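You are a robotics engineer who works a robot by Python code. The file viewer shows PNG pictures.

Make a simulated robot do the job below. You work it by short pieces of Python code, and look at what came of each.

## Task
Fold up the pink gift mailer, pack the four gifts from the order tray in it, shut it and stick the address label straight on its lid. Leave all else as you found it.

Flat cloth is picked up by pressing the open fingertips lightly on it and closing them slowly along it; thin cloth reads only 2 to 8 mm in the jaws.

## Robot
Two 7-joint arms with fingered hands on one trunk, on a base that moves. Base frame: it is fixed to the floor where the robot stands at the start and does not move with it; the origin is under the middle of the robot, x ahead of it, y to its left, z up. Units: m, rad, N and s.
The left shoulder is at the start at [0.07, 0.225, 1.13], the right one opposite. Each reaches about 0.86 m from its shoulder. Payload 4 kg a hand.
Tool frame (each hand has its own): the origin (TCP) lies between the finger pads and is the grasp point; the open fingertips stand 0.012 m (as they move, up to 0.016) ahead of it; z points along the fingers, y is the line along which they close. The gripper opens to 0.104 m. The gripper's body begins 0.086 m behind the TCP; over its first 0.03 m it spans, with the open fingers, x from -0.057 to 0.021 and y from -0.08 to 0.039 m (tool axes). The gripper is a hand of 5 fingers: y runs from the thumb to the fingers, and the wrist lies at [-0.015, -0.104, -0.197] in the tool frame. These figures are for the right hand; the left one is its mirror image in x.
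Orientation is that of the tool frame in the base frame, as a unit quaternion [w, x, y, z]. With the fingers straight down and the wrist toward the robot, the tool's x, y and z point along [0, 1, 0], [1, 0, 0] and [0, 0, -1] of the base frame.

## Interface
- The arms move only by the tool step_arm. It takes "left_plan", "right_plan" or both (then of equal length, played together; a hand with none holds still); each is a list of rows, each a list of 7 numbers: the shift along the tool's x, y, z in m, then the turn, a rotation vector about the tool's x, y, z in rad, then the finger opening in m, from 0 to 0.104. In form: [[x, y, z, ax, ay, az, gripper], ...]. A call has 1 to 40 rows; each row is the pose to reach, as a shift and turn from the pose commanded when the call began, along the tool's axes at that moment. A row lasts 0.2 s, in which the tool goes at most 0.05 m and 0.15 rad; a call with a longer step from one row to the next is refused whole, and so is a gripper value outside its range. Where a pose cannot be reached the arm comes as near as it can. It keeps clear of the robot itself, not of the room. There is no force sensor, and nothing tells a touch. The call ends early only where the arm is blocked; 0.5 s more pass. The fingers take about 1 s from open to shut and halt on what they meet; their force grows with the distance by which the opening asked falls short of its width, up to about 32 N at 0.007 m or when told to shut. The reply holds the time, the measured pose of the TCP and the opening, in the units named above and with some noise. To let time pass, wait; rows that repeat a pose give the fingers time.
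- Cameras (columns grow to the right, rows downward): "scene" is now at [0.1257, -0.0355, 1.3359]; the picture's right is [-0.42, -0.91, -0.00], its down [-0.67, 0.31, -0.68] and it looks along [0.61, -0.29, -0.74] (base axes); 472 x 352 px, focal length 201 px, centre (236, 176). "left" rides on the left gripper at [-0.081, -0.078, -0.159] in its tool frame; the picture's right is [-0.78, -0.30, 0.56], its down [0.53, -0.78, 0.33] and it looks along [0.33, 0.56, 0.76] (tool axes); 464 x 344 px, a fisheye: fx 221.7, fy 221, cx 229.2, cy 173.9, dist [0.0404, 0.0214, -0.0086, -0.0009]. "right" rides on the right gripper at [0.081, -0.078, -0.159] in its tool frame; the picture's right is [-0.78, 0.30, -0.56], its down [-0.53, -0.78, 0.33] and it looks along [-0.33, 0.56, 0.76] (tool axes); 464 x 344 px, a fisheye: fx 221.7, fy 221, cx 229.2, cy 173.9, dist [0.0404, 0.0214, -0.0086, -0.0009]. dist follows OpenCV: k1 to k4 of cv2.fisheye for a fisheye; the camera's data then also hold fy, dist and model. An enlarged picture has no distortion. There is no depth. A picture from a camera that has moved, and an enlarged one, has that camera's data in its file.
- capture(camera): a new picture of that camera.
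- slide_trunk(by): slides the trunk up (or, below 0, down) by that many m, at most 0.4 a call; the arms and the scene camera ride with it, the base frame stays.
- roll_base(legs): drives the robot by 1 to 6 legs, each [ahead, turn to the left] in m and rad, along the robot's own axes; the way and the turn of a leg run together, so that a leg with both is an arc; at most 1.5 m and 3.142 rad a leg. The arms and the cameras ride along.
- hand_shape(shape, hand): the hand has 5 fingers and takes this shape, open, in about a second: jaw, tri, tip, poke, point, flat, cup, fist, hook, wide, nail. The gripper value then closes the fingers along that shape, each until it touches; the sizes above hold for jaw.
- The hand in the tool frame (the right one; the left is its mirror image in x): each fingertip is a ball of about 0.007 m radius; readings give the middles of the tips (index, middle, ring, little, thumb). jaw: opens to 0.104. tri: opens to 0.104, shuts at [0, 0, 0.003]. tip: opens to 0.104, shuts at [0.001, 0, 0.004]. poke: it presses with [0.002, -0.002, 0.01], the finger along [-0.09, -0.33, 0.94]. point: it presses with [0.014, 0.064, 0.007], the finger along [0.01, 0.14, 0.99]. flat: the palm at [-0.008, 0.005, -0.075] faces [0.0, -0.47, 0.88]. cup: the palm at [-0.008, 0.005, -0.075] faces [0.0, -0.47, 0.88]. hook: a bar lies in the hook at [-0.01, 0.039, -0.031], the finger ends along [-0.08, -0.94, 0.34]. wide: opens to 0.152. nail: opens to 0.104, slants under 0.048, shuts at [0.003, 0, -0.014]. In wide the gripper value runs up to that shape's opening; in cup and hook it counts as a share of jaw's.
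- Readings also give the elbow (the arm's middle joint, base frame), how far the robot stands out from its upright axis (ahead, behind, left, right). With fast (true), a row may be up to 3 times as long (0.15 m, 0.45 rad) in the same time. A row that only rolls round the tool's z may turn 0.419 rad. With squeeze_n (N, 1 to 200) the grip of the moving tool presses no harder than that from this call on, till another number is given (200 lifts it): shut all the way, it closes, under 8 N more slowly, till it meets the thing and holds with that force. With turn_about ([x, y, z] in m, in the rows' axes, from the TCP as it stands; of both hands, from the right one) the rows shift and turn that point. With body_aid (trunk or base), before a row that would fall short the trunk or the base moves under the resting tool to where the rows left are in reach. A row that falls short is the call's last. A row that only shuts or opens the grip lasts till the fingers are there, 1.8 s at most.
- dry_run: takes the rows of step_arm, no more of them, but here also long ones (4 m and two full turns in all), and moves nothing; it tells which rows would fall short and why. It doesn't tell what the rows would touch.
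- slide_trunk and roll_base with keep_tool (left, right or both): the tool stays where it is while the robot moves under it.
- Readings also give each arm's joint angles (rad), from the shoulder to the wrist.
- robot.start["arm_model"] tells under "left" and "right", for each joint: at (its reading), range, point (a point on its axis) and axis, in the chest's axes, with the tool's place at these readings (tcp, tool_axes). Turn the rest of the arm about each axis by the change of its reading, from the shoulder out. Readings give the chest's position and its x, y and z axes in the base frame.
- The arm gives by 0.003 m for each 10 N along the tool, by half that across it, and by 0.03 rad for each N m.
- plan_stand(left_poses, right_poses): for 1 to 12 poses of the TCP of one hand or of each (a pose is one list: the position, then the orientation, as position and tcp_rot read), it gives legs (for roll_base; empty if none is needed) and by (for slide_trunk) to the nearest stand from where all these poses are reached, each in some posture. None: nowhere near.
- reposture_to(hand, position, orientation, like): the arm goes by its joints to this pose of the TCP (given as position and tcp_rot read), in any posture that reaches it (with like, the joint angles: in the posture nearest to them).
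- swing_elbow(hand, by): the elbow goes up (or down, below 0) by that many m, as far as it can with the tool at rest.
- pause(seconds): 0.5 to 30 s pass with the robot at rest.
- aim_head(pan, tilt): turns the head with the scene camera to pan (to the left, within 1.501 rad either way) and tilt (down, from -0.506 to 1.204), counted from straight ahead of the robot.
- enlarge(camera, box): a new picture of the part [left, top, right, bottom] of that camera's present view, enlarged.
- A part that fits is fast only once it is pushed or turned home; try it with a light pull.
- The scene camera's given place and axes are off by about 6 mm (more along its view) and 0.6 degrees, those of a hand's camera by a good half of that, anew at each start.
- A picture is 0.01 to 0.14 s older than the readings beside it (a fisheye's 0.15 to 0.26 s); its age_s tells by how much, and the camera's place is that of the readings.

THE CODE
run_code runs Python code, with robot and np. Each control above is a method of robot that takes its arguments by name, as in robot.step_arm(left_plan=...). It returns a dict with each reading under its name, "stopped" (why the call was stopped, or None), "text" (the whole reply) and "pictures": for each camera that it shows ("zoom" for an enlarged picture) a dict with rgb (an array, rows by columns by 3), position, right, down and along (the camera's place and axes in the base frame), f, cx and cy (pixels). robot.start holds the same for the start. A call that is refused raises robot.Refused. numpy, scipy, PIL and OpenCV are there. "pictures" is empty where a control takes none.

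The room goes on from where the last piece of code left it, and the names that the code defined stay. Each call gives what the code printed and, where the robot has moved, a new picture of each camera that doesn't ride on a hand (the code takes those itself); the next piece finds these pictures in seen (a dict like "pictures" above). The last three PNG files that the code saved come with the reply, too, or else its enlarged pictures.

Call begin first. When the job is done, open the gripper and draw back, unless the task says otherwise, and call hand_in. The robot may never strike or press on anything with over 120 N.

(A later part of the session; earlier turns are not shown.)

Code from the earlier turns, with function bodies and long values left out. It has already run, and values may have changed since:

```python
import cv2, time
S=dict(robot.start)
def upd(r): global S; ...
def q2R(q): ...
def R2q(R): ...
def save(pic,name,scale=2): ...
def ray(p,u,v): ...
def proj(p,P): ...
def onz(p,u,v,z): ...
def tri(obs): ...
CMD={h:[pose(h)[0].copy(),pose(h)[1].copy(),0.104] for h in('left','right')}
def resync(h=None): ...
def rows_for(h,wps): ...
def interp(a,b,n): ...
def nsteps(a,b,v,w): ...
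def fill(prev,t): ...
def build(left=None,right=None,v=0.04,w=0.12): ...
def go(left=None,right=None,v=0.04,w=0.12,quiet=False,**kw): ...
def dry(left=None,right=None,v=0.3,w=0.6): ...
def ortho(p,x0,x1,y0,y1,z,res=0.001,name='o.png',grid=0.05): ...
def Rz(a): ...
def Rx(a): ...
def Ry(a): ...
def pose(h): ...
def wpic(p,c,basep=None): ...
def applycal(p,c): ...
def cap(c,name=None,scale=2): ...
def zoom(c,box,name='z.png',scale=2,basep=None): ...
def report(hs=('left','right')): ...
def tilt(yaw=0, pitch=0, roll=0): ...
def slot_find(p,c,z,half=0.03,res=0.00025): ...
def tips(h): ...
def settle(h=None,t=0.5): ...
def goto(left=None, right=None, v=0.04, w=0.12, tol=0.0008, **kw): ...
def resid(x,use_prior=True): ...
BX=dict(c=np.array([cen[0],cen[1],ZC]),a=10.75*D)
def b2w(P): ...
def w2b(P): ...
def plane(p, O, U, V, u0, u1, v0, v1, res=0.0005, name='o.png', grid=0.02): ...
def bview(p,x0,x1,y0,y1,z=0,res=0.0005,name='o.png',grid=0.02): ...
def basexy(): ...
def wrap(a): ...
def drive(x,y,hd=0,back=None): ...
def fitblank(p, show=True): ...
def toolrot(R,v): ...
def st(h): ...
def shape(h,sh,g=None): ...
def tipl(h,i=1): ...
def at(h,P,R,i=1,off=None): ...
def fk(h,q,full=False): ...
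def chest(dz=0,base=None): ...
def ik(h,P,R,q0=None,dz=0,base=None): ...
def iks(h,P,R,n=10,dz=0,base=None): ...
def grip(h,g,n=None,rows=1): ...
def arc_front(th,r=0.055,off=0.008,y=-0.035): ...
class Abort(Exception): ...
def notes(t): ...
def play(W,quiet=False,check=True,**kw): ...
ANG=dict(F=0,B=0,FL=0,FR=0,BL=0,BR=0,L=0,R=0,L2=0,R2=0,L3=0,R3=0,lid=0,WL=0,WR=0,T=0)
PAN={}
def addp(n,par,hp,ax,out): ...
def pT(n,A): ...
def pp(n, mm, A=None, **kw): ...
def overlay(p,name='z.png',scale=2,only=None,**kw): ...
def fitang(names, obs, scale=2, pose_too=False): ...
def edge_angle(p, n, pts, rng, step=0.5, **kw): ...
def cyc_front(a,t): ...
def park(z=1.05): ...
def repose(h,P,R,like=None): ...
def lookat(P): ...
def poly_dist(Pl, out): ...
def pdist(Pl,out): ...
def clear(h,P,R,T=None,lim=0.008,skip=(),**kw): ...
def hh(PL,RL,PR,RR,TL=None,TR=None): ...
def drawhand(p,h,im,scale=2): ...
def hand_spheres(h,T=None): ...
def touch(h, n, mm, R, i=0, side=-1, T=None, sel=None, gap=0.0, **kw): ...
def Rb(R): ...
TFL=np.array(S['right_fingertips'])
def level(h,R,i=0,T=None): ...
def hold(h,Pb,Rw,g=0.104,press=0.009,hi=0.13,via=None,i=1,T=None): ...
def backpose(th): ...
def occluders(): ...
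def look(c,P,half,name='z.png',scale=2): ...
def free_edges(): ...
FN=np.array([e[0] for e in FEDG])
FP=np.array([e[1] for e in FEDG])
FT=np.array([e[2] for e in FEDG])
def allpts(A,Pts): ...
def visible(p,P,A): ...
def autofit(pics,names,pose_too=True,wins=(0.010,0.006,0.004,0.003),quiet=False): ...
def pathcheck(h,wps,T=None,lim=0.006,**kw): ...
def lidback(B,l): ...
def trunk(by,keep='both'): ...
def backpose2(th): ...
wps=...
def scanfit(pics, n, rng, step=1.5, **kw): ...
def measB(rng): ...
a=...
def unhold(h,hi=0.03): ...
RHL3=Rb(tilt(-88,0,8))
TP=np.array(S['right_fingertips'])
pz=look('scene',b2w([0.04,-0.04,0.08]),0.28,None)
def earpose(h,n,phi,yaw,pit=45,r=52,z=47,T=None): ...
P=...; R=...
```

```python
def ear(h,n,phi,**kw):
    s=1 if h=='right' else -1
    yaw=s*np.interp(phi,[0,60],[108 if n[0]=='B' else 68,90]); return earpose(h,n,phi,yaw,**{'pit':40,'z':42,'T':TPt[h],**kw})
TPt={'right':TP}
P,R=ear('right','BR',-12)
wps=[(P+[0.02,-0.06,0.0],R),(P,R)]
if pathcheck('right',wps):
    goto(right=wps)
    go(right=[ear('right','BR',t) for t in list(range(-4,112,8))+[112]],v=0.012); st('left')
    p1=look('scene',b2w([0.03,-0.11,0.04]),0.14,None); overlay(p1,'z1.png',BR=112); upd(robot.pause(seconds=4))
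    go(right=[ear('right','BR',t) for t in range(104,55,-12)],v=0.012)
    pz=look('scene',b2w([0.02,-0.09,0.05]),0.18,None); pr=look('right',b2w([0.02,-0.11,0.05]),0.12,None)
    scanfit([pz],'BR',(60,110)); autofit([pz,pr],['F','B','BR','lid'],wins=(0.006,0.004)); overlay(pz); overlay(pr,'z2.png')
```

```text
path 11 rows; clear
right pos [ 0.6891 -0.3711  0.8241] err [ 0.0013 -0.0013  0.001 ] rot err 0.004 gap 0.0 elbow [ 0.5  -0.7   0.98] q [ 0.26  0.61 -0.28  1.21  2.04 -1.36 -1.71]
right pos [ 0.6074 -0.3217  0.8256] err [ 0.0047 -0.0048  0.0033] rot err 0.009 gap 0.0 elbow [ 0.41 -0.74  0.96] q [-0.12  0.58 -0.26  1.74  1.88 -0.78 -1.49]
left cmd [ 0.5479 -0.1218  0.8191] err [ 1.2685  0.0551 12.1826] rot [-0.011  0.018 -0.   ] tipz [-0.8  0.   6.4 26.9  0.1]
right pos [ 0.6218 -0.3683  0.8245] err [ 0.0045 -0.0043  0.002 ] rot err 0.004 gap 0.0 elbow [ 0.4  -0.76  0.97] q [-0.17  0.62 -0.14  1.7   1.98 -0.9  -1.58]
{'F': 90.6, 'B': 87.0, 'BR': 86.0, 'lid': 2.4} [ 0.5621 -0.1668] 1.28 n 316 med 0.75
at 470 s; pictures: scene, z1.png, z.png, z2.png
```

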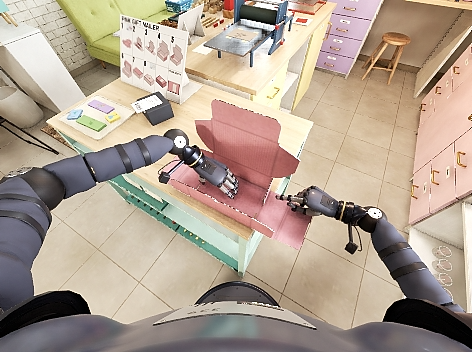

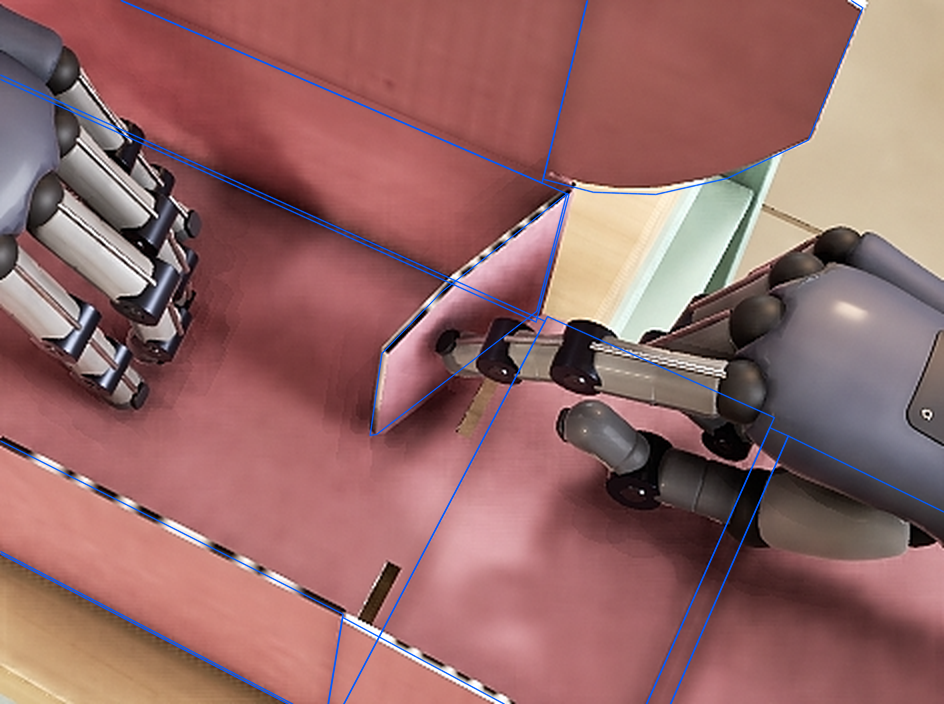

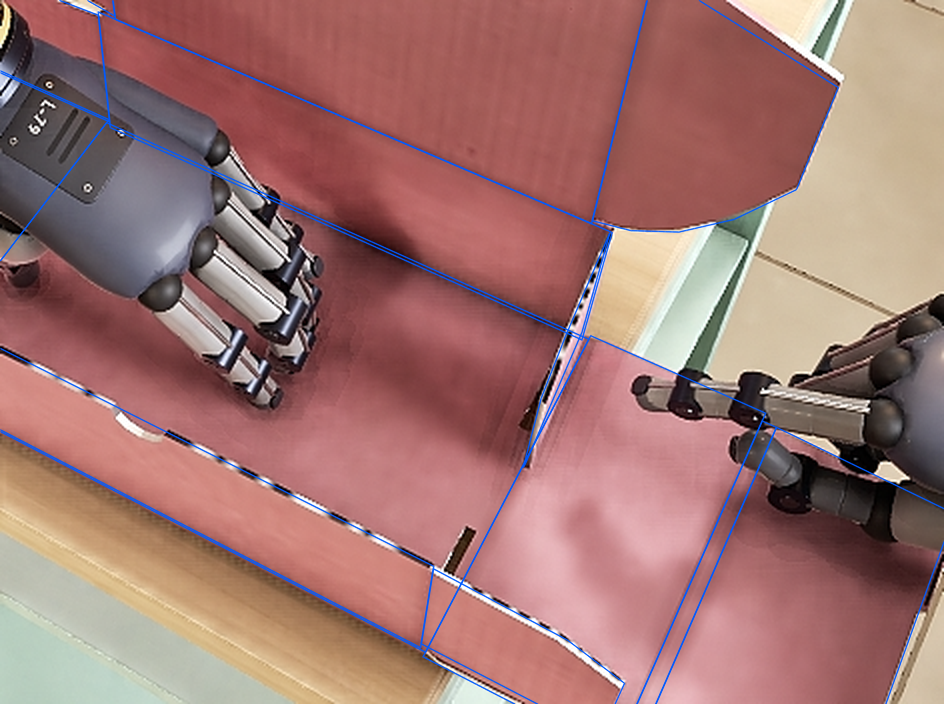

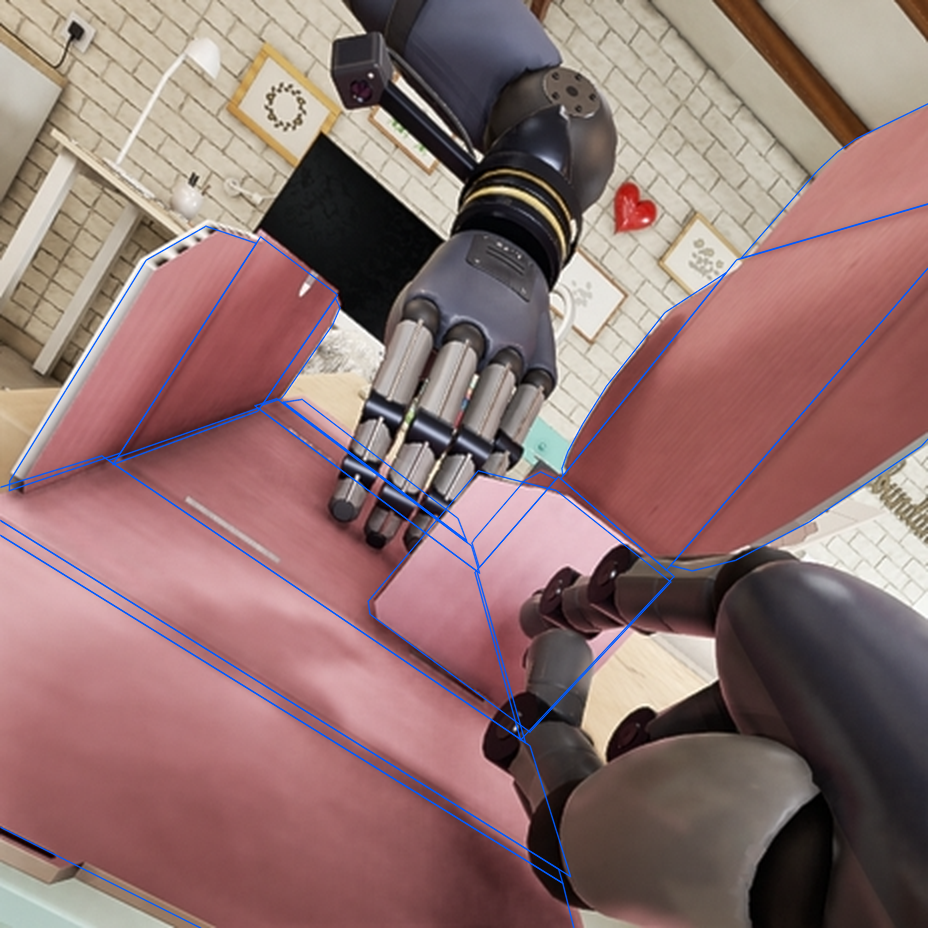

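```python
resync('right')
P,R=ear('right','FR',-12)
wps=[(CMD['right'][0]+[0,-0.05,0.02],),(np.r_[P[0]-0.01,P[1]-0.06,P[2]+0.02],R),(P,R)]
if pathcheck('right',wps):
    goto(right=wps)
    go(right=[ear('right','FR',t) for t in list(range(-4,111,8))+[111]],v=0.012); st('left')
    p1=look('scene',b2w([-0.03,-0.11,0.04]),0.14,None); overlay(p1,'z1.png',FR=111); upd(robot.pause(seconds=4))
    go(right=[ear('right','FR',t) for t in range(103,55,-12)],v=0.012)
    go(right=(CMD['right'][0]+[0.02,-0.05,0.03],))
    pz=look('scene',b2w([0.0,-0.09,0.05]),0.18,None); pr=look('right',b2w([0.0,-0.11,0.05]),0.13,None)
    scanfit([pz,pr],'FR',(60,110)); autofit([pz,pr],['F','B','BR','FR','lid'],wins=(0.006,0.004)); overlay(pz); overlay(pr,'z2.png')
```

```text
path 21 rows; clear
right pos [ 0.4675 -0.3832  0.8214] err [-0.0003  0.     -0.0017] rot err 0.006 gap 0.0 elbow [ 0.2  -0.78  1.01] q [-0.84  0.33 -0.08  2.15  1.8  -0.44 -1.75]
right pos [ 0.556  -0.3201  0.8219] err [ 0.0006 -0.001  -0.0004] rot err 0.005 gap 0.0961 elbow [ 0.37 -0.75  0.96] q [-0.25  0.55 -0.25  1.86  1.79 -0.72 -1.48]
left cmd [ 0.5479 -0.1218  0.8191] err [ 3.1333  0.1683 13.9826] rot [-0.015  0.018 -0.006] tipz [ 1.2  2.1  8.5 29.   0.9]
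right pos [ 0.551  -0.3587  0.8221] err [ 0.0014 -0.0006 -0.0003] rot err 0.008 gap 0.0 elbow [ 0.36 -0.78  0.97] q [-0.36  0.59 -0.16  1.89  1.89 -0.77 -1.57]
right pos [ 0.5705 -0.408   0.8532] err [0.0009 0.0001 0.0008] rot err 0.006 gap 0.0 elbow [ 0.36 -0.81  1.  ] q [-0.44  0.68  0.01  1.93  2.01 -0.85 -1.57]
{'F': 87.6, 'B': 87.8, 'BR': 87.6, 'FR': 86.8, 'lid': 1.5} [ 0.5659 -0.167 ] 1.8 n 305 med 1.0
at 491 s; pictures: scene, z1.png, z.png, z2.png
```

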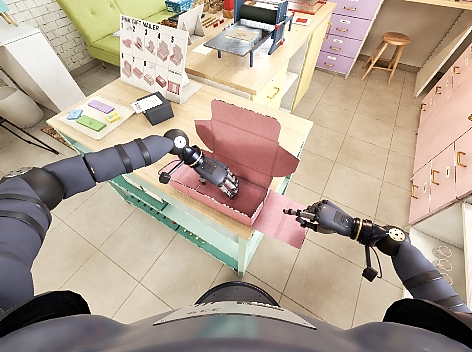

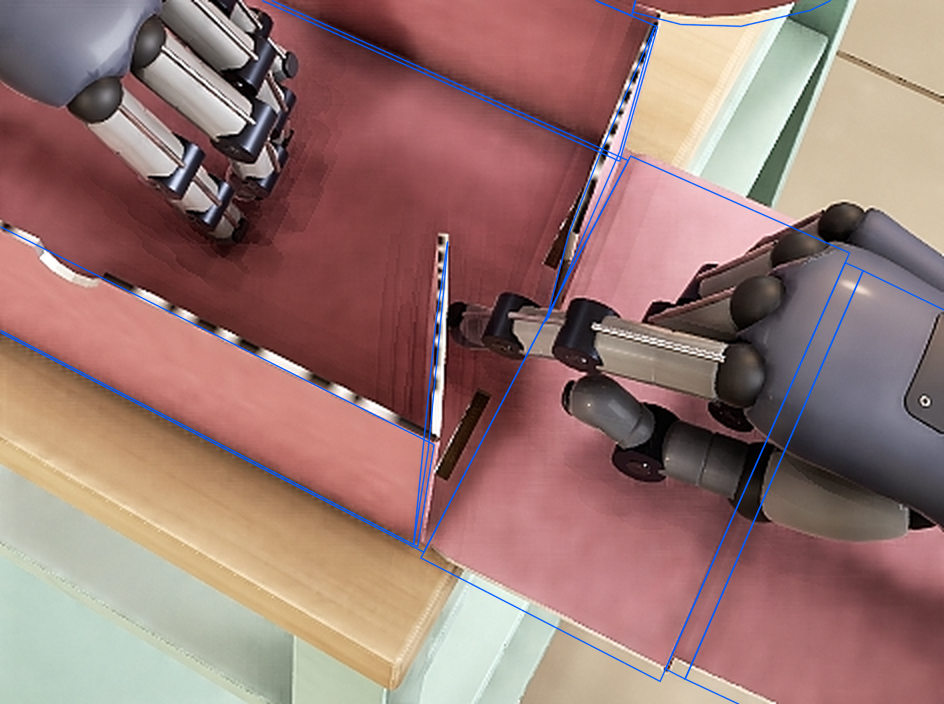

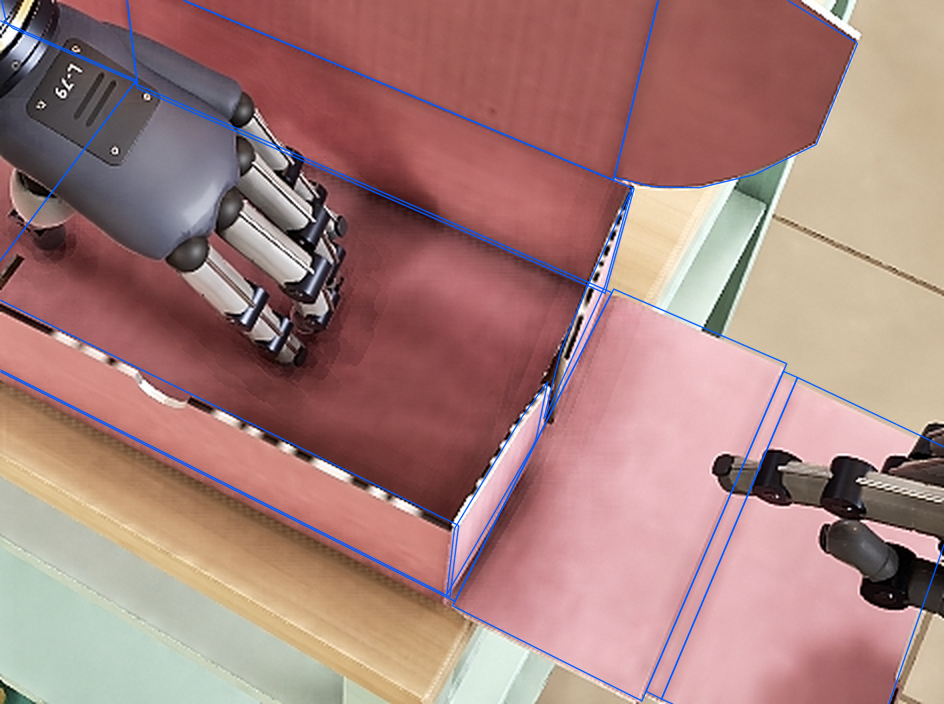

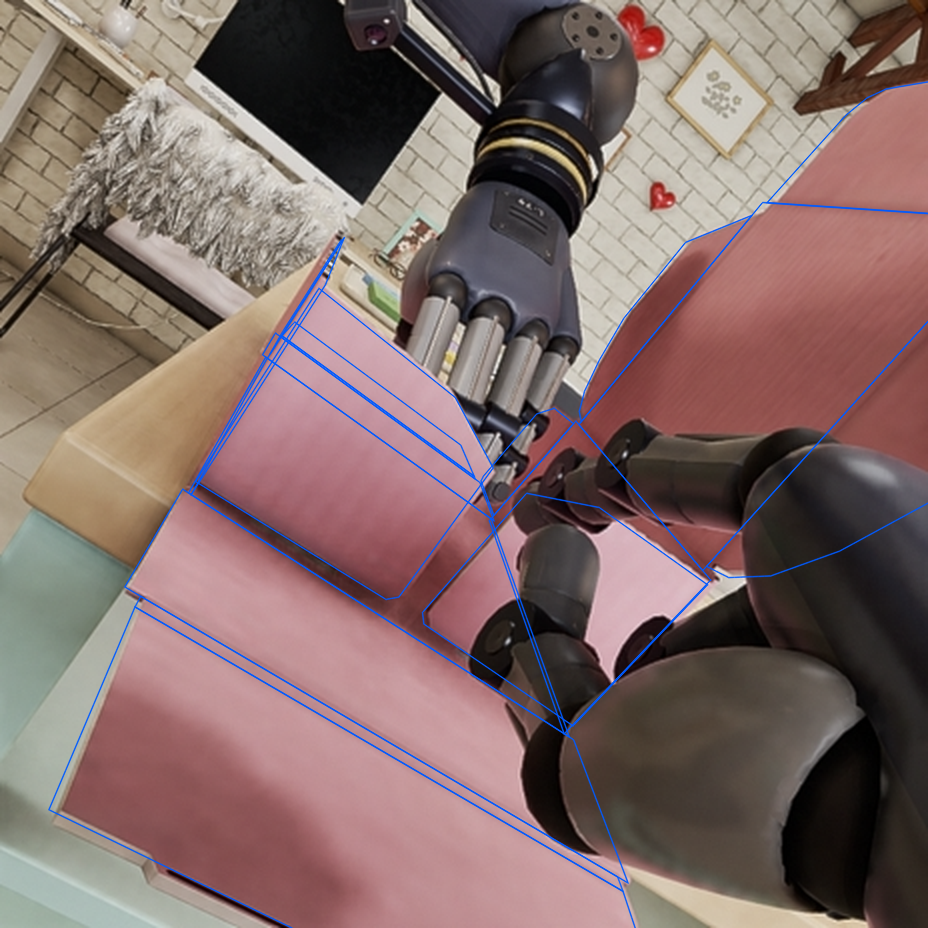

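```python
go(right=(CMD['right'][0]+[0,-0.12,0.02],),quiet=True)
shape('right','jaw'); grip('right',0.104); resync('right')
def jawT(h,g):
    m=-1 if h=='left' else 1; c=g/2+0.0072
    return np.array([[0.006*m,c,0.0035],[-0.011*m,c,0.004],[-0.028*m,c+0.0005,0.0],[-0.043*m,c,-0.012-0.007*g/0.104],[0,-c,0.0025]])
def touch_fin(h,n,mm,R,T,**kw):
    # like touch, but with the panel's real extent: slide along the outer normal till the first sphere meets it
    A=dict(ANG); A.update(kw); Rn,t=pT(n,A); nrm=-Rz(BX['a'])@Rn[:,2]; P0=pp(n,[mm[0],mm[1],-2],A)
    tcp=P0+nrm*0.007-R@T[1]; C,r,nm=hand_spheres(h,T); k=[i for i,s in enumerate(nm) if s[:4] in('inde','midd','ring','litt')]
    for d in np.arange(0.05,-0.005,-0.0005):
        dd=pdist((w2b(C[k]@R.T+tcp+nrm*d)-t)@Rn,PAN[n][3])-r[k]
        if dd.min()<0: return tcp+nrm*d,nm[k[dd.argmin()]]
    return tcp,None
def sidepose(h,c1,psi,pit,r3=42,g=0.104,x=0.001):
    n='R' if h=='right' else 'L'; s=-1 if n=='R' else 1; kw={n:c1,n+'2':psi*0.55 if psi<150 else min(90,psi*0.55),}; kw[n+'3']=psi-kw[n+'2']
    R=Rb(tilt(-s*90,pit)); P,who=touch_fin(h,n+'3',(x*1000,s*(200+r3)),R,jawT(h,g),**kw); return P,R,g,who,kw
SEQ=[(-10,0,55),(0,0,55),(8,8,55),(18,15,55),(30,16,50),(45,16,45),(60,16,40),(75,16,35),(88,18,30),(90,35,25),(90,50,20),(90,65,12),(90,80,5),(90,95,0),(90,108,0)]
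q=None
for c1,psi,pit in SEQ:
    P,R,g,who,kw=sidepose('right',c1,psi,pit); q,e,er,_,_=ik('right',P,R,q)
    print(c1,psi,who,w2b(P+R@jawT('right',g)[1]),clear('right',P,R,jawT('right',g),0.008,**kw),hh(*pose('left'),P,R,TR=jawT('right',g)),clear('left',*pose('left'),lim=0.015,skip=('base','table','L','FL'),**kw),round(e,3),q.round(1))
```

```text
right jaw [[0.0064, 0.0585, 0.0031], [-0.0105, 0.0515, 0.004], [-0.0284, 0.0525, 0.0017], [-0.0434, 0.0457, -0.0144], [0.0009, -0.0556, 0.0032]] 0.0962
right gap 0.1039 [[0.0064, 0.0585, 0.0031], [-0.011, 0.0589, 0.0039], [-0.0262, 0.0603, 0.0006], [-0.0429, 0.0579, -0.019], [0.0003, -0.0601, 0.0025]]
Traceback (most recent call last):
  File "code58", line 21, in <module>
    P,R,g,who,kw=sidepose('right',c1,psi,pit); q,e,er,_,_=ik('right',P,R,q)
                 ~~~~~~~~^^^^^^^^^^^^^^^^^^^^
  File "code58", line 17, in sidepose
    R=Rb(tilt(-s*90,pit)); P,who=touch_fin(h,n+'3',(x*1000,s*(200+r3)),R,jawT(h,g),**kw); return P,R,g,who,kw
                                 ~~~~~~~~~^^^^^^^^^^^^^^^^^^^^^^^^^^^^^^^^^^^^^^^^^^^^^^
TypeError: touch_fin() got multiple values for argument 'R'
at 497 s; pictures: scene
```

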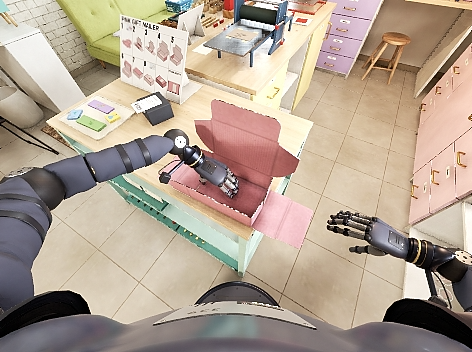

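```python
from contextlib import contextmanager
@contextmanager
def angs(d):
    A0=dict(ANG); ANG.update(d)
    try: yield
    finally: ANG.clear(); ANG.update(A0)
def sidecfg(h,c1,psi):
    n='R' if h=='right' else 'L'; a=min(90,psi*0.55); return {n:c1,n+'2':a,n+'3':psi-a}
def sidepose(h,c1,psi,pit,r3=42,g=0.104,x=0.001):
    n='R' if h=='right' else 'L'; s=-1 if n=='R' else 1; kw=sidecfg(h,c1,psi); R=Rb(tilt(-s*90,pit))
    with angs(kw): P,who=touch_fin(h,n+'3',(x*1000,s*(200+r3)),R,jawT(h,g))
    return P,R,g,who,kw
q=None
for c1,psi,pit in SEQ:
    P,R,g,who,kw=sidepose('right',c1,psi,pit); q,e,er,_,_=ik('right',P,R,q)
    with angs(kw): print(c1,psi,who,w2b(P+R@jawT('right',g)[1]),clear('right',P,R,jawT('right',g),0.008),hh(*pose('left'),P,R,TR=jawT('right',g)),clear('left',*pose('left'),lim=0.015,skip=('base','table','L','FL')),round(e,3),q.round(1))
```

```text
-10 0 middle1 [ 0.001  -0.2326 -0.0654] [('R3', 'middle1', 0)] ('middle_tip', 'middle_tip', 219) [] 0.0 [-0.2  0.4  0.1  1.1  2.2 -1.4 -2.2]
0 0 middle2 [ 0.001  -0.242  -0.0325] [('R3', 'middle2', 0)] ('middle_tip', 'middle_tip', 219) [] 0.0 [-0.3  0.4  0.1  1.3  2.2 -1.4 -2.1]
8 8 middle2 [ 0.001  -0.2447  0.0042] [('R3', 'middle2', 0)] ('ring_tip', 'middle_tip', 217) [] 0.0 [-0.4  0.4  0.1  1.4  2.2 -1.3 -2. ]
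18 15 middle2 [ 0.001  -0.2363  0.0396] [('R3', 'middle2', 0)] ('middle2', 'middle_tip', 208) [] 0.0 [-0.4  0.4  0.2  1.6  2.2 -1.3 -1.9]
30 16 ring_tip [ 0.001  -0.2234  0.0654] [('R3', 'ring_tip', 0)] ('middle1', 'middle_tip', 196) [] 0.0 [-0.5  0.5  0.2  1.8  2.1 -1.1 -1.8]
45 16 middle_tip [ 0.001  -0.2026  0.0904] [('R3', 'middle_tip', 0)] ('middle1', 'middle_tip', 177) [] 0.0 [-0.5  0.6  0.1  1.9  2.  -1.  -1.6]
60 16 middle_tip [ 0.001  -0.1761  0.1092] [('R3', 'middle_tip', 0)] ('middle1', 'middle_tip', 155) [] 0.0 [-0.4  0.6  0.1  2.1  1.9 -0.9 -1.3]
75 16 middle_tip [ 0.001  -0.1456  0.1205] [('R3', 'middle_tip', 0)] ('middle1', 'middle_tip', 130) [] 0.0 [-0.3  0.7 -0.   2.2  1.6 -0.8 -1.1]
88 18 middle_tip [ 0.001  -0.1159  0.1235] [('R3', 'middle_tip', 0)] ('middle1', 'middle_tip', 105) [] 0.0 [-0.2  0.6 -0.1  2.2  1.4 -0.9 -0.8]
90 35 middle_tip [ 0.001  -0.0985  0.1197] [('R3', 'middle_tip', 0)] ('middle1', 'middle_tip', 88) [] 0.0 [-0.1  0.6 -0.2  2.2  1.2 -1.  -0.6]
90 50 middle_tip [ 0.001  -0.0879  0.1131] [('R3', 'middle_tip', 0)] ('middle1', 'middle_tip', 75) [] 0.0 [-0.   0.6 -0.3  2.2  1.1 -1.1 -0.5]
90 65 middle_tip [ 0.001  -0.0798  0.1049] [('R3', 'middle_tip', 0)] ('middle1', 'index_tip', 64) [] 0.0 [ 0.1  0.6 -0.3  2.2  1.  -1.3 -0.4]
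90 80 middle_tip [ 0.001  -0.0739  0.0945] [('R3', 'middle_tip', 0)] ('middle1', 'index_tip', 54) [] 0.0 [ 0.2  0.5 -0.4  2.2  0.9 -1.4 -0.3]
90 95 middle_tip [ 0.001  -0.0707  0.083 ] [('R3', 'middle_tip', 0)] ('middle1', 'index_tip', 47) [] 0.0 [ 0.3  0.5 -0.5  2.2  0.8 -1.5 -0.3]
90 108 middle_tip [ 0.001  -0.0706  0.0722] [('R3', 'middle_tip', 0)] ('middle1', 'index_tip', 44) [] 0.0 [ 0.3  0.5 -0.5  2.2  0.8 -1.5 -0.3]
at 497 s; pictures: none, as the robot has not moved
```

```python
P,R,g,_,_=sidepose('right',*SEQ[0])
wps=[(CMD['right'][0]+[0,-0.04,0.0],Rb(tilt(90,50))),(P+[0,-0.12,0.0],R),(P,R)]
if pathcheck('right',wps):
    goto(right=wps)
    go(right=[sidepose('right',*s)[:3] for s in SEQ[1:6]],v=0.012); st('left')
    p1=look('scene',b2w([0.0,-0.12,0.06]),0.2,None)
    with angs(sidecfg('right',45,16)): overlay(p1,'z1.png')
    go(right=[sidepose('right',*s)[:3] for s in SEQ[6:9]],v=0.012); st('left')
    ANG.update(sidecfg('right',88,18))
    pz=look('scene',b2w([0.0,-0.09,0.08]),0.18,None); pl=look('left',b2w([0.0,-0.11,0.07]),0.13,None); overlay(pz); overlay(pl,'z2.png')
```

```text
path 23 rows; clear
right pos [ 0.5628 -0.4372  0.7116] err [-0.0016 -0.0002  0.0007] rot err 0.007 gap 0.1039 elbow [ 0.35 -0.71  0.93] q [-0.23  0.38  0.04  1.11  2.21 -1.4  -2.23]
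right pos [ 0.5623 -0.4145  0.8741] err [-0.0014  0.      0.0002] rot err 0.01 gap 0.1039 elbow [ 0.33 -0.8   0.99] q [-0.49  0.62  0.1   1.95  2.07 -0.95 -1.61]
left cmd [ 0.5479 -0.1218  0.8191] err [ 3.7099 -0.5849 14.6826] rot [-0.018  0.011 -0.009] tipz [ 0.8  3.1  9.2 29.5  1.6]
right pos [ 0.5604 -0.3375  0.9188] err [-0.0008 -0.0011 -0.001 ] rot err 0.005 gap 0.1036 elbow [ 0.44 -0.8   1.02] q [-0.16  0.84 -0.27  2.21  1.45 -0.68 -0.78]
left cmd [ 0.5479 -0.1218  0.8191] err [ 3.837  -0.6469 14.6826] rot [-0.018  0.011 -0.009] tipz [ 0.8  3.1  9.2 29.5  1.6]
at 515 s; pictures: scene, z1.png, z.png, z2.png
```

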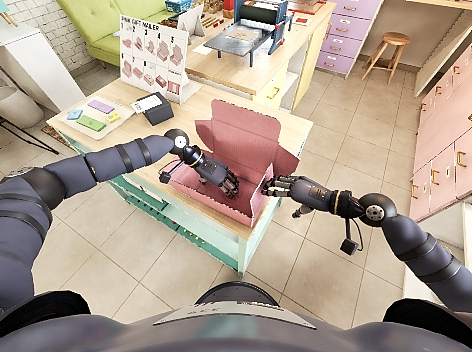

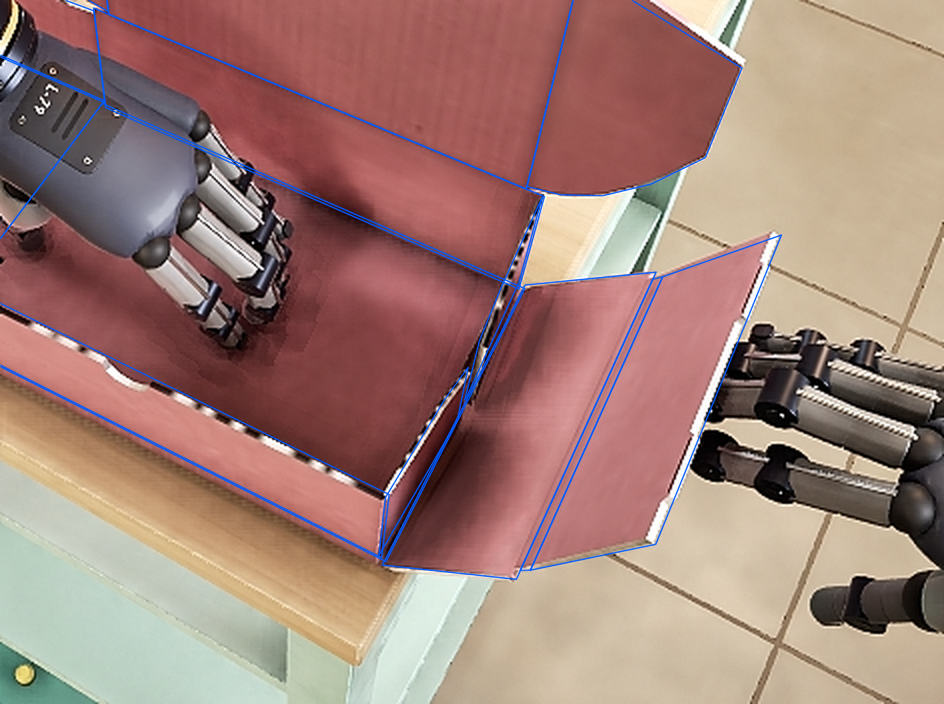

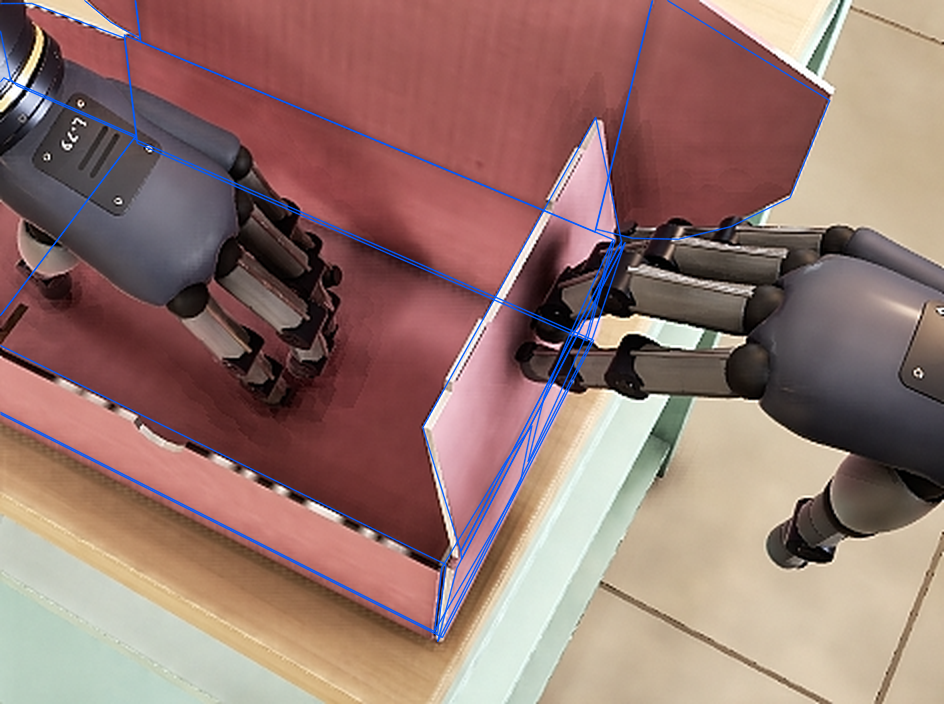

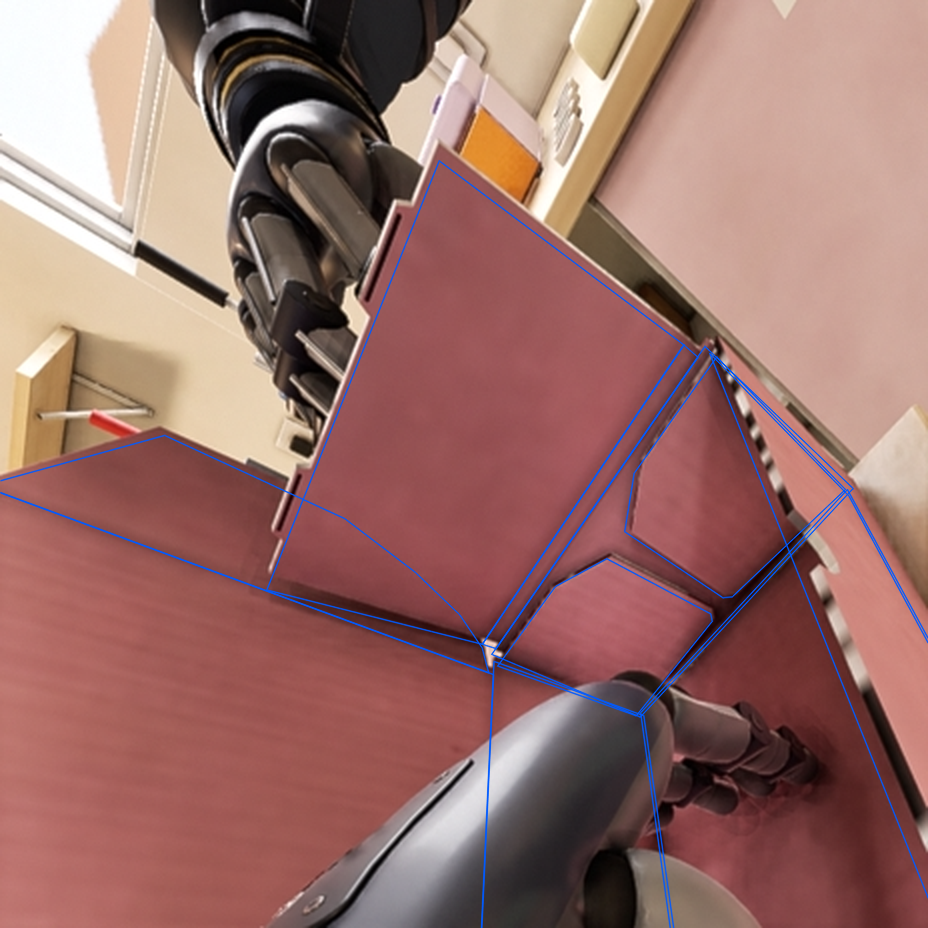

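```python
go(right=[sidepose('right',*s)[:3] for s in SEQ[9:]],v=0.01); st('left'); st('right'); print(w2b(tips('right')))
ANG.update(sidecfg('right',90,108))
pz=look('scene',b2w([0.0,-0.09,0.08]),0.18,None); pl=look('left',b2w([0.0,-0.09,0.05]),0.12,None); pr=look('right',b2w([0.0,-0.10,0.06]),0.12,None); overlay(pz); overlay(pl,'z2.png'); overlay(pr,'z1.png')
```

```text
right pos [ 0.5593 -0.2974  0.8984] err [-0.0007 -0.0004 -0.0003] rot err 0.008 gap 0.1036 elbow [ 0.52 -0.69  0.99] q [ 0.35  0.62 -0.64  2.17  0.88 -1.33 -0.17]
left cmd [ 0.5479 -0.1218  0.8191] err [ 3.6154 -0.6175 14.6826] rot [-0.016  0.01  -0.008] tipz [ 0.7  3.   9.1 29.4  1.7]
right cmd [ 0.56   -0.2971  0.8987] err [-0.7112 -0.3506 -0.3085] rot [-0.007 -0.003  0.003] tipz [66.2 65.3 68.8 88.4 66.6]
[[-0.0169 -0.0716  0.0732]
 [-0.0001 -0.0692  0.0723]
 [ 0.0157 -0.0699  0.0758]
 [ 0.0323 -0.0725  0.0954]
 [-0.011  -0.1892  0.0736]]
at 522 s; pictures: scene, z.png, z2.png, z1.png
```

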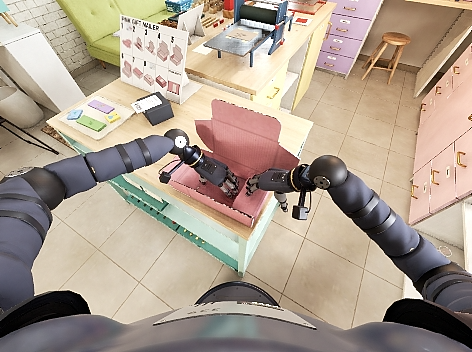

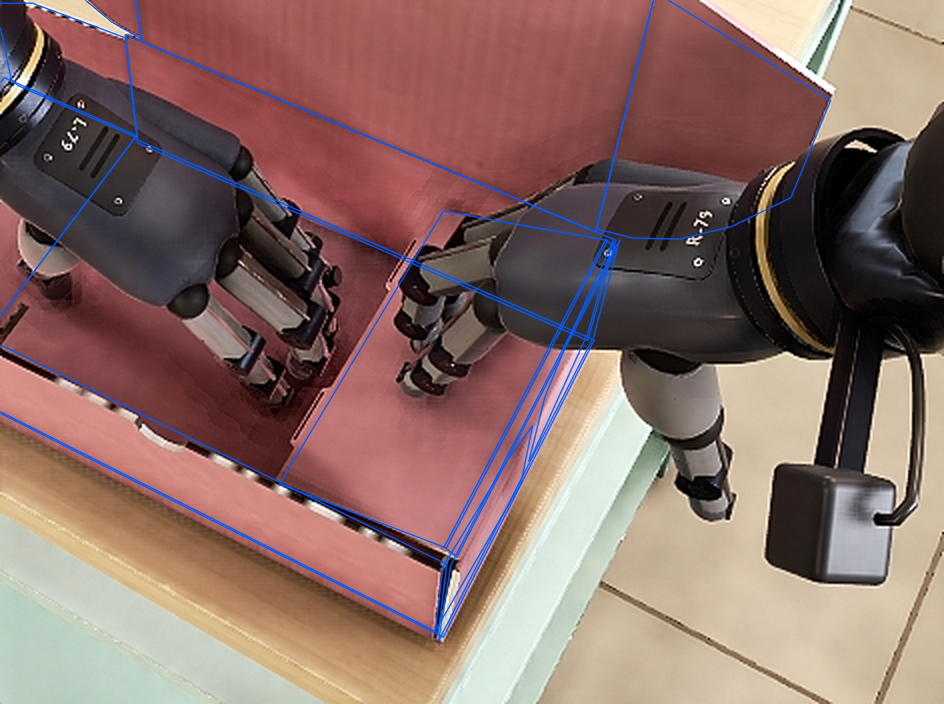

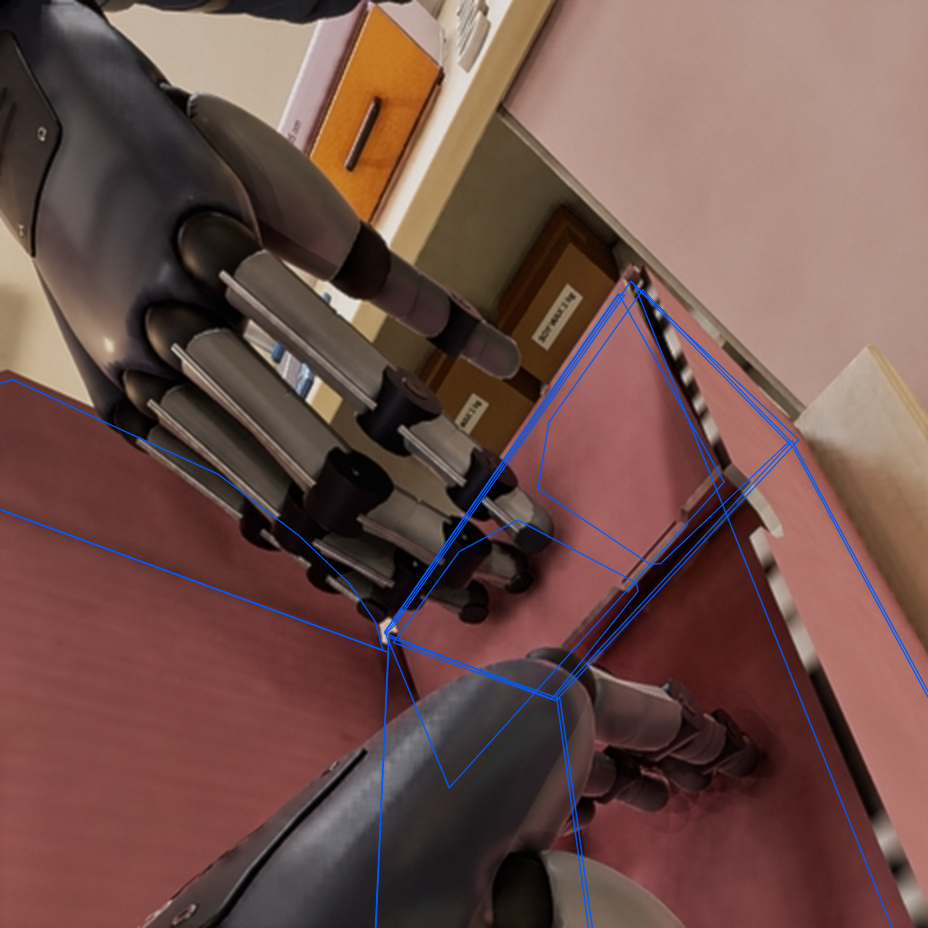

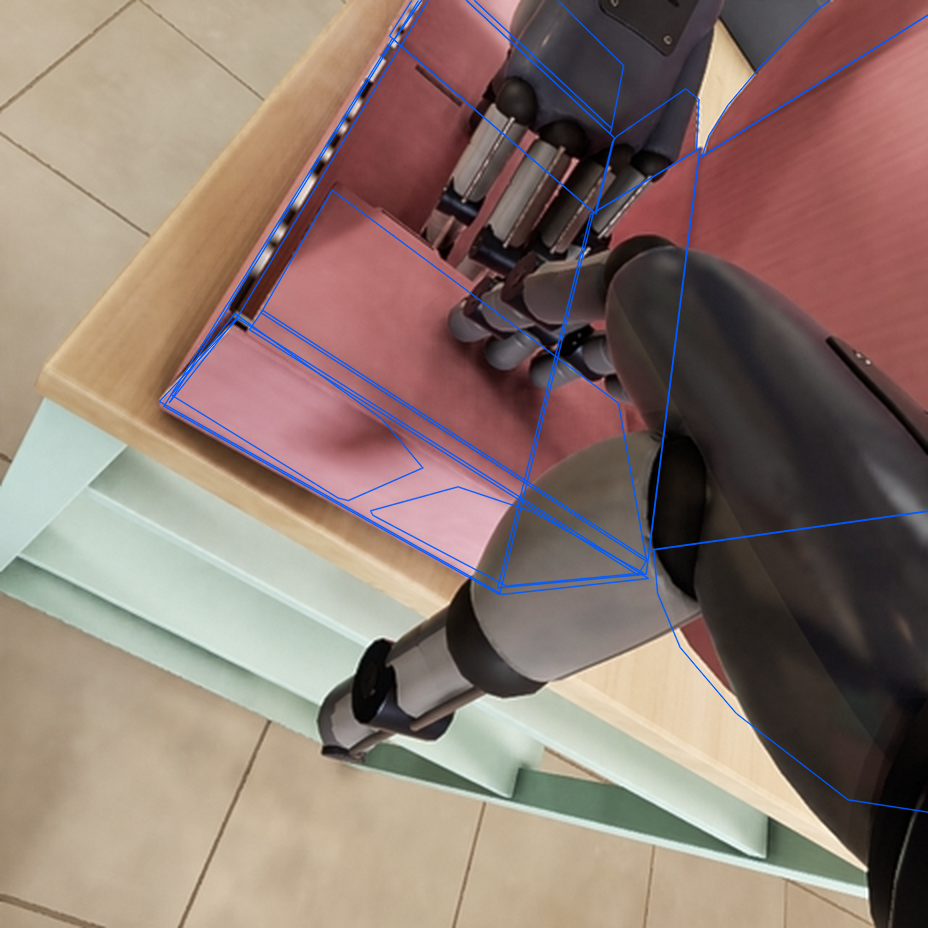

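```python
def tipc(h,psi,r3=42):
    n='R' if h=='right' else 'L'; s=-1 if n=='R' else 1
    with angs(sidecfg(h,90,psi)): return w2b(pp(n+'3',[1,s*(200+r3),-9]))
def pinchrows(h,psi0=112,g0=0.104):
    s=-1 if h=='right' else 1; R=Rb(tilt(-s*90,0)); rows=[]
    gap=lambda psi: abs(s*0.1275-tipc(h,psi)[1])-0.0145
    def row(psi,g): return (b2w(tipc(h,psi))-R@jawT(h,g)[1],R,float(g))
    gs=np.arange(g0-0.006,gap(psi0),-0.006)
    for g in gs: rows+=[row(psi0,g)]
    ps=np.arange(psi0,180,0.5); gp=np.array([gap(p) for p in ps]); info=[]
    g=gs[-1]-0.004
    while g>gp.min():
        psi=ps[np.argmin(abs(gp-g))] if g<gp[0] else psi0
        prev=rows[-1]; nx=row(psi,g); mid=row((psi+(info[-1][0] if info else psi0))/2,prev[2])
        rows+=[mid,nx,nx]; info.append((psi,round(g,3))); g-=0.004
    return rows,info
rows,info=pinchrows('right'); print(info,len(rows))
k=[i for i,r in enumerate(rows) if r[2]<0.022][0]
play({'right':rows[:k]},squeeze_n=25); st('left'); print(w2b(tips('right')),S['right_finger_gap'])
pz=look('scene',b2w([0.0,-0.09,0.08]),0.18,'z.png'); pl=look('left',b2w([0.0,-0.10,0.04]),0.11,'z2.png'); pr=look('right',b2w([0.0,-0.10,0.05]),0.11,'z1.png')
```

```text
[(np.float64(123.5), np.float64(0.04)), (np.float64(135.5), np.float64(0.036)), (np.float64(144.0), np.float64(0.032)), (np.float64(151.5), np.float64(0.028)), (np.float64(158.0), np.float64(0.024)), (np.float64(164.5), np.float64(0.02)), (np.float64(170.0), np.float64(0.016)), (np.float64(176.0), np.float64(0.012))] 34
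right pos [ 0.5582 -0.2775  0.8661] err [-0.0012 -0.0001  0.0017] rot err 0.008 gap 0.0218 elbow [ 0.52 -0.67  0.98] q [ 0.34  0.56 -0.7   2.08  0.82 -1.26 -0.2 ]
left cmd [ 0.5479 -0.1218  0.8191] err [ 2.6203 -2.335  13.2826] rot [-0.015  0.012 -0.008] tipz [-0.7  1.6  7.7 28.1  0.7]
[[-0.0177 -0.0934  0.0399]
 [ 0.     -0.0918  0.0406]
 [ 0.0159 -0.0927  0.0446]
 [ 0.0313 -0.0938  0.0554]
 [-0.0111 -0.1253  0.04  ]] 0.0218
at 534 s; pictures: scene, z.png, z2.png, z1.png
```

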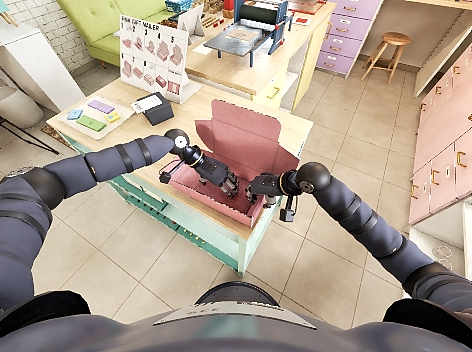

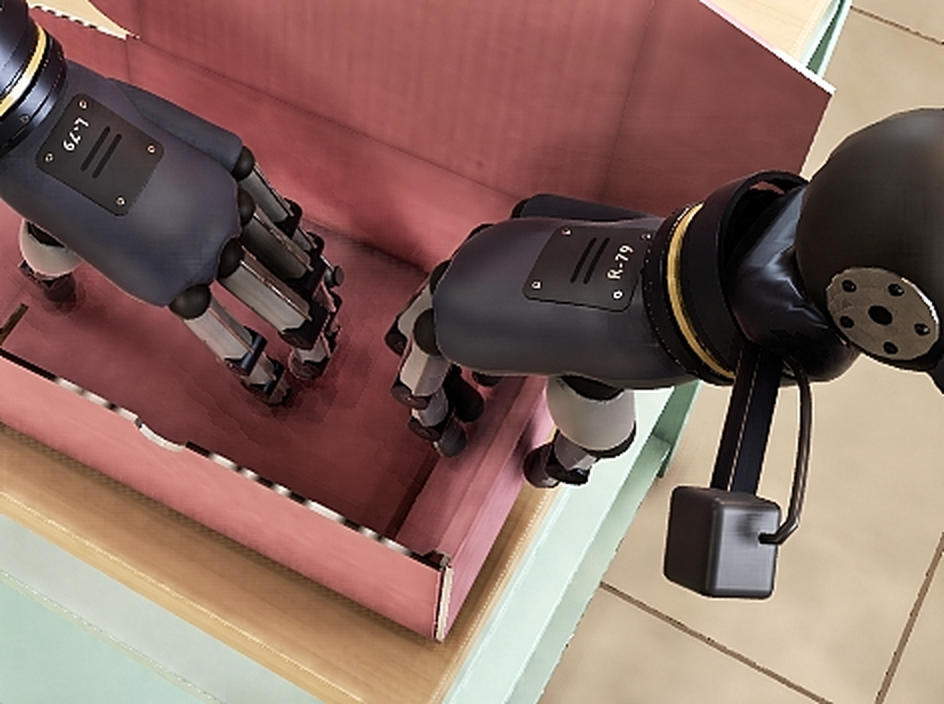

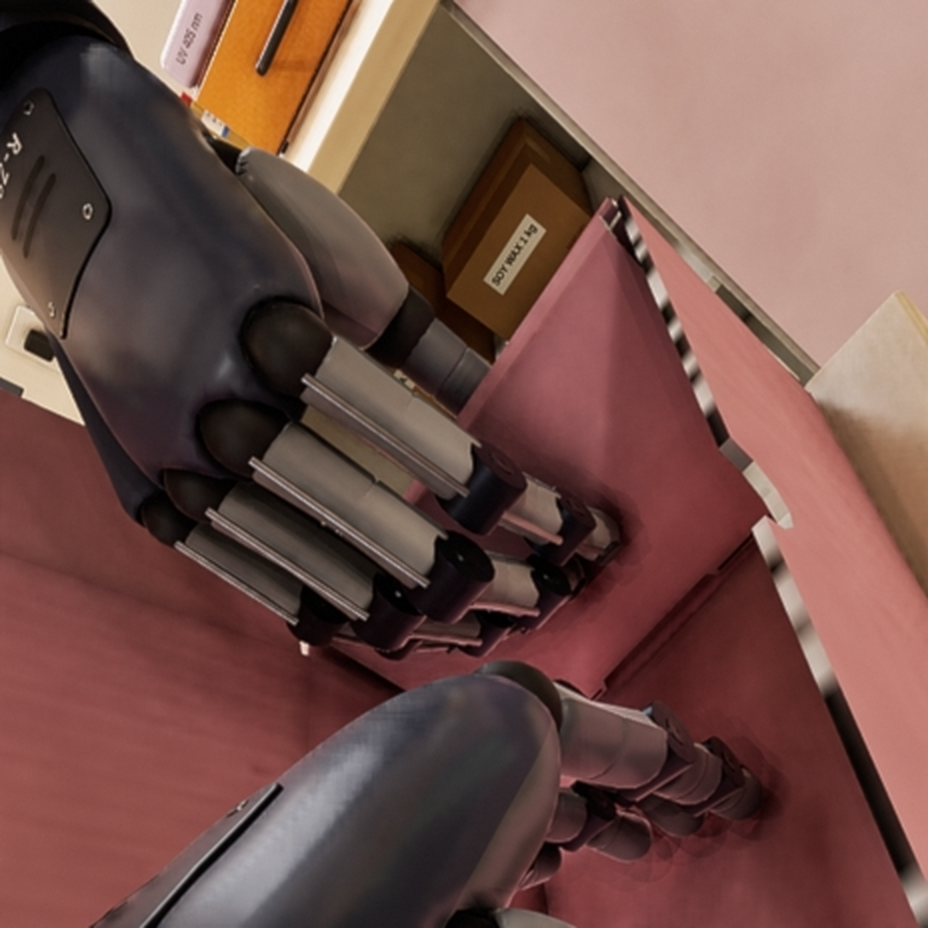

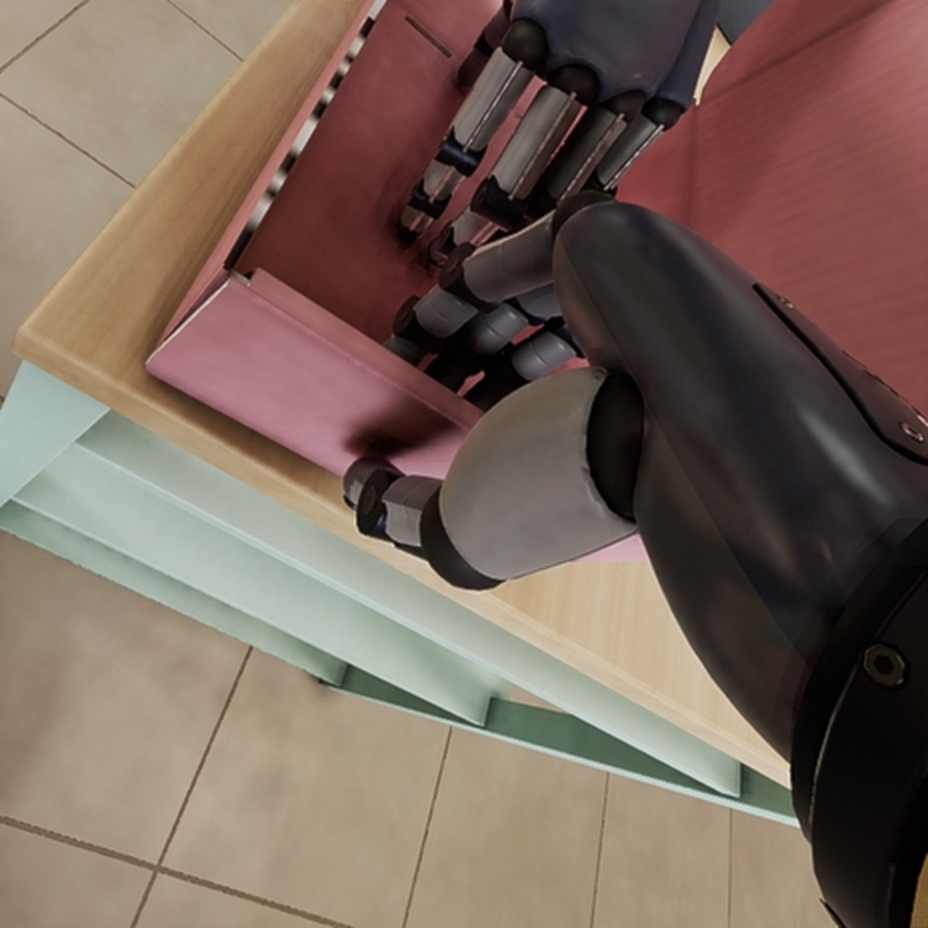

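```python
play({'right':rows[k:]}); print(w2b(tips('right')),S['right_finger_gap'])
last=rows[-1]
Pf=b2w([-0.010,-0.1148,0.036])
play({'right':[(Pf,last[1],0.006)]*2+[(Pf,last[1],0.0)]*3}); st('left'); print(w2b(tips('right')),S['right_finger_gap'])
pz=look('scene',b2w([0.0,-0.09,0.04]),0.14,'z.png'); pl=look('left',b2w([0.0,-0.10,0.02]),0.09,'z2.png'); pr=look('right',b2w([-0.03,-0.11,0.05]),0.08,'z1.png')
```

```text
right pos [ 0.5582 -0.2783  0.8644] err [-0.0013  0.0033  0.0042] rot err 0.012 gap 0.0182 elbow [ 0.51 -0.68  0.98] q [ 0.33  0.58 -0.7   2.08  0.82 -1.25 -0.22]
[[-0.0175 -0.094   0.0379]
 [ 0.0002 -0.0934  0.0378]
 [ 0.0161 -0.095   0.0427]
 [ 0.0299 -0.0979  0.0538]
 [-0.0125 -0.124   0.0404]] 0.0182
right pos [ 0.5579 -0.2783  0.8643] err [-0.0016  0.0038  0.0058] rot err 0.017 gap 0.0173 elbow [ 0.51 -0.68  0.98] q [ 0.33  0.58 -0.7   2.08  0.83 -1.24 -0.22]
left cmd [ 0.5479 -0.1218  0.8191] err [ 3.3767 -2.0746 12.6826] rot [-0.013  0.012 -0.011] tipz [-1.4  0.9  7.  27.4  0.3]
[[-0.0179 -0.0943  0.0379]
 [-0.0001 -0.0933  0.0378]
 [ 0.0158 -0.0949  0.0427]
 [ 0.0296 -0.0979  0.0539]
 [-0.0109 -0.1244  0.0397]] 0.0173
at 544 s; pictures: scene, z.png, z2.png, z1.png
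```

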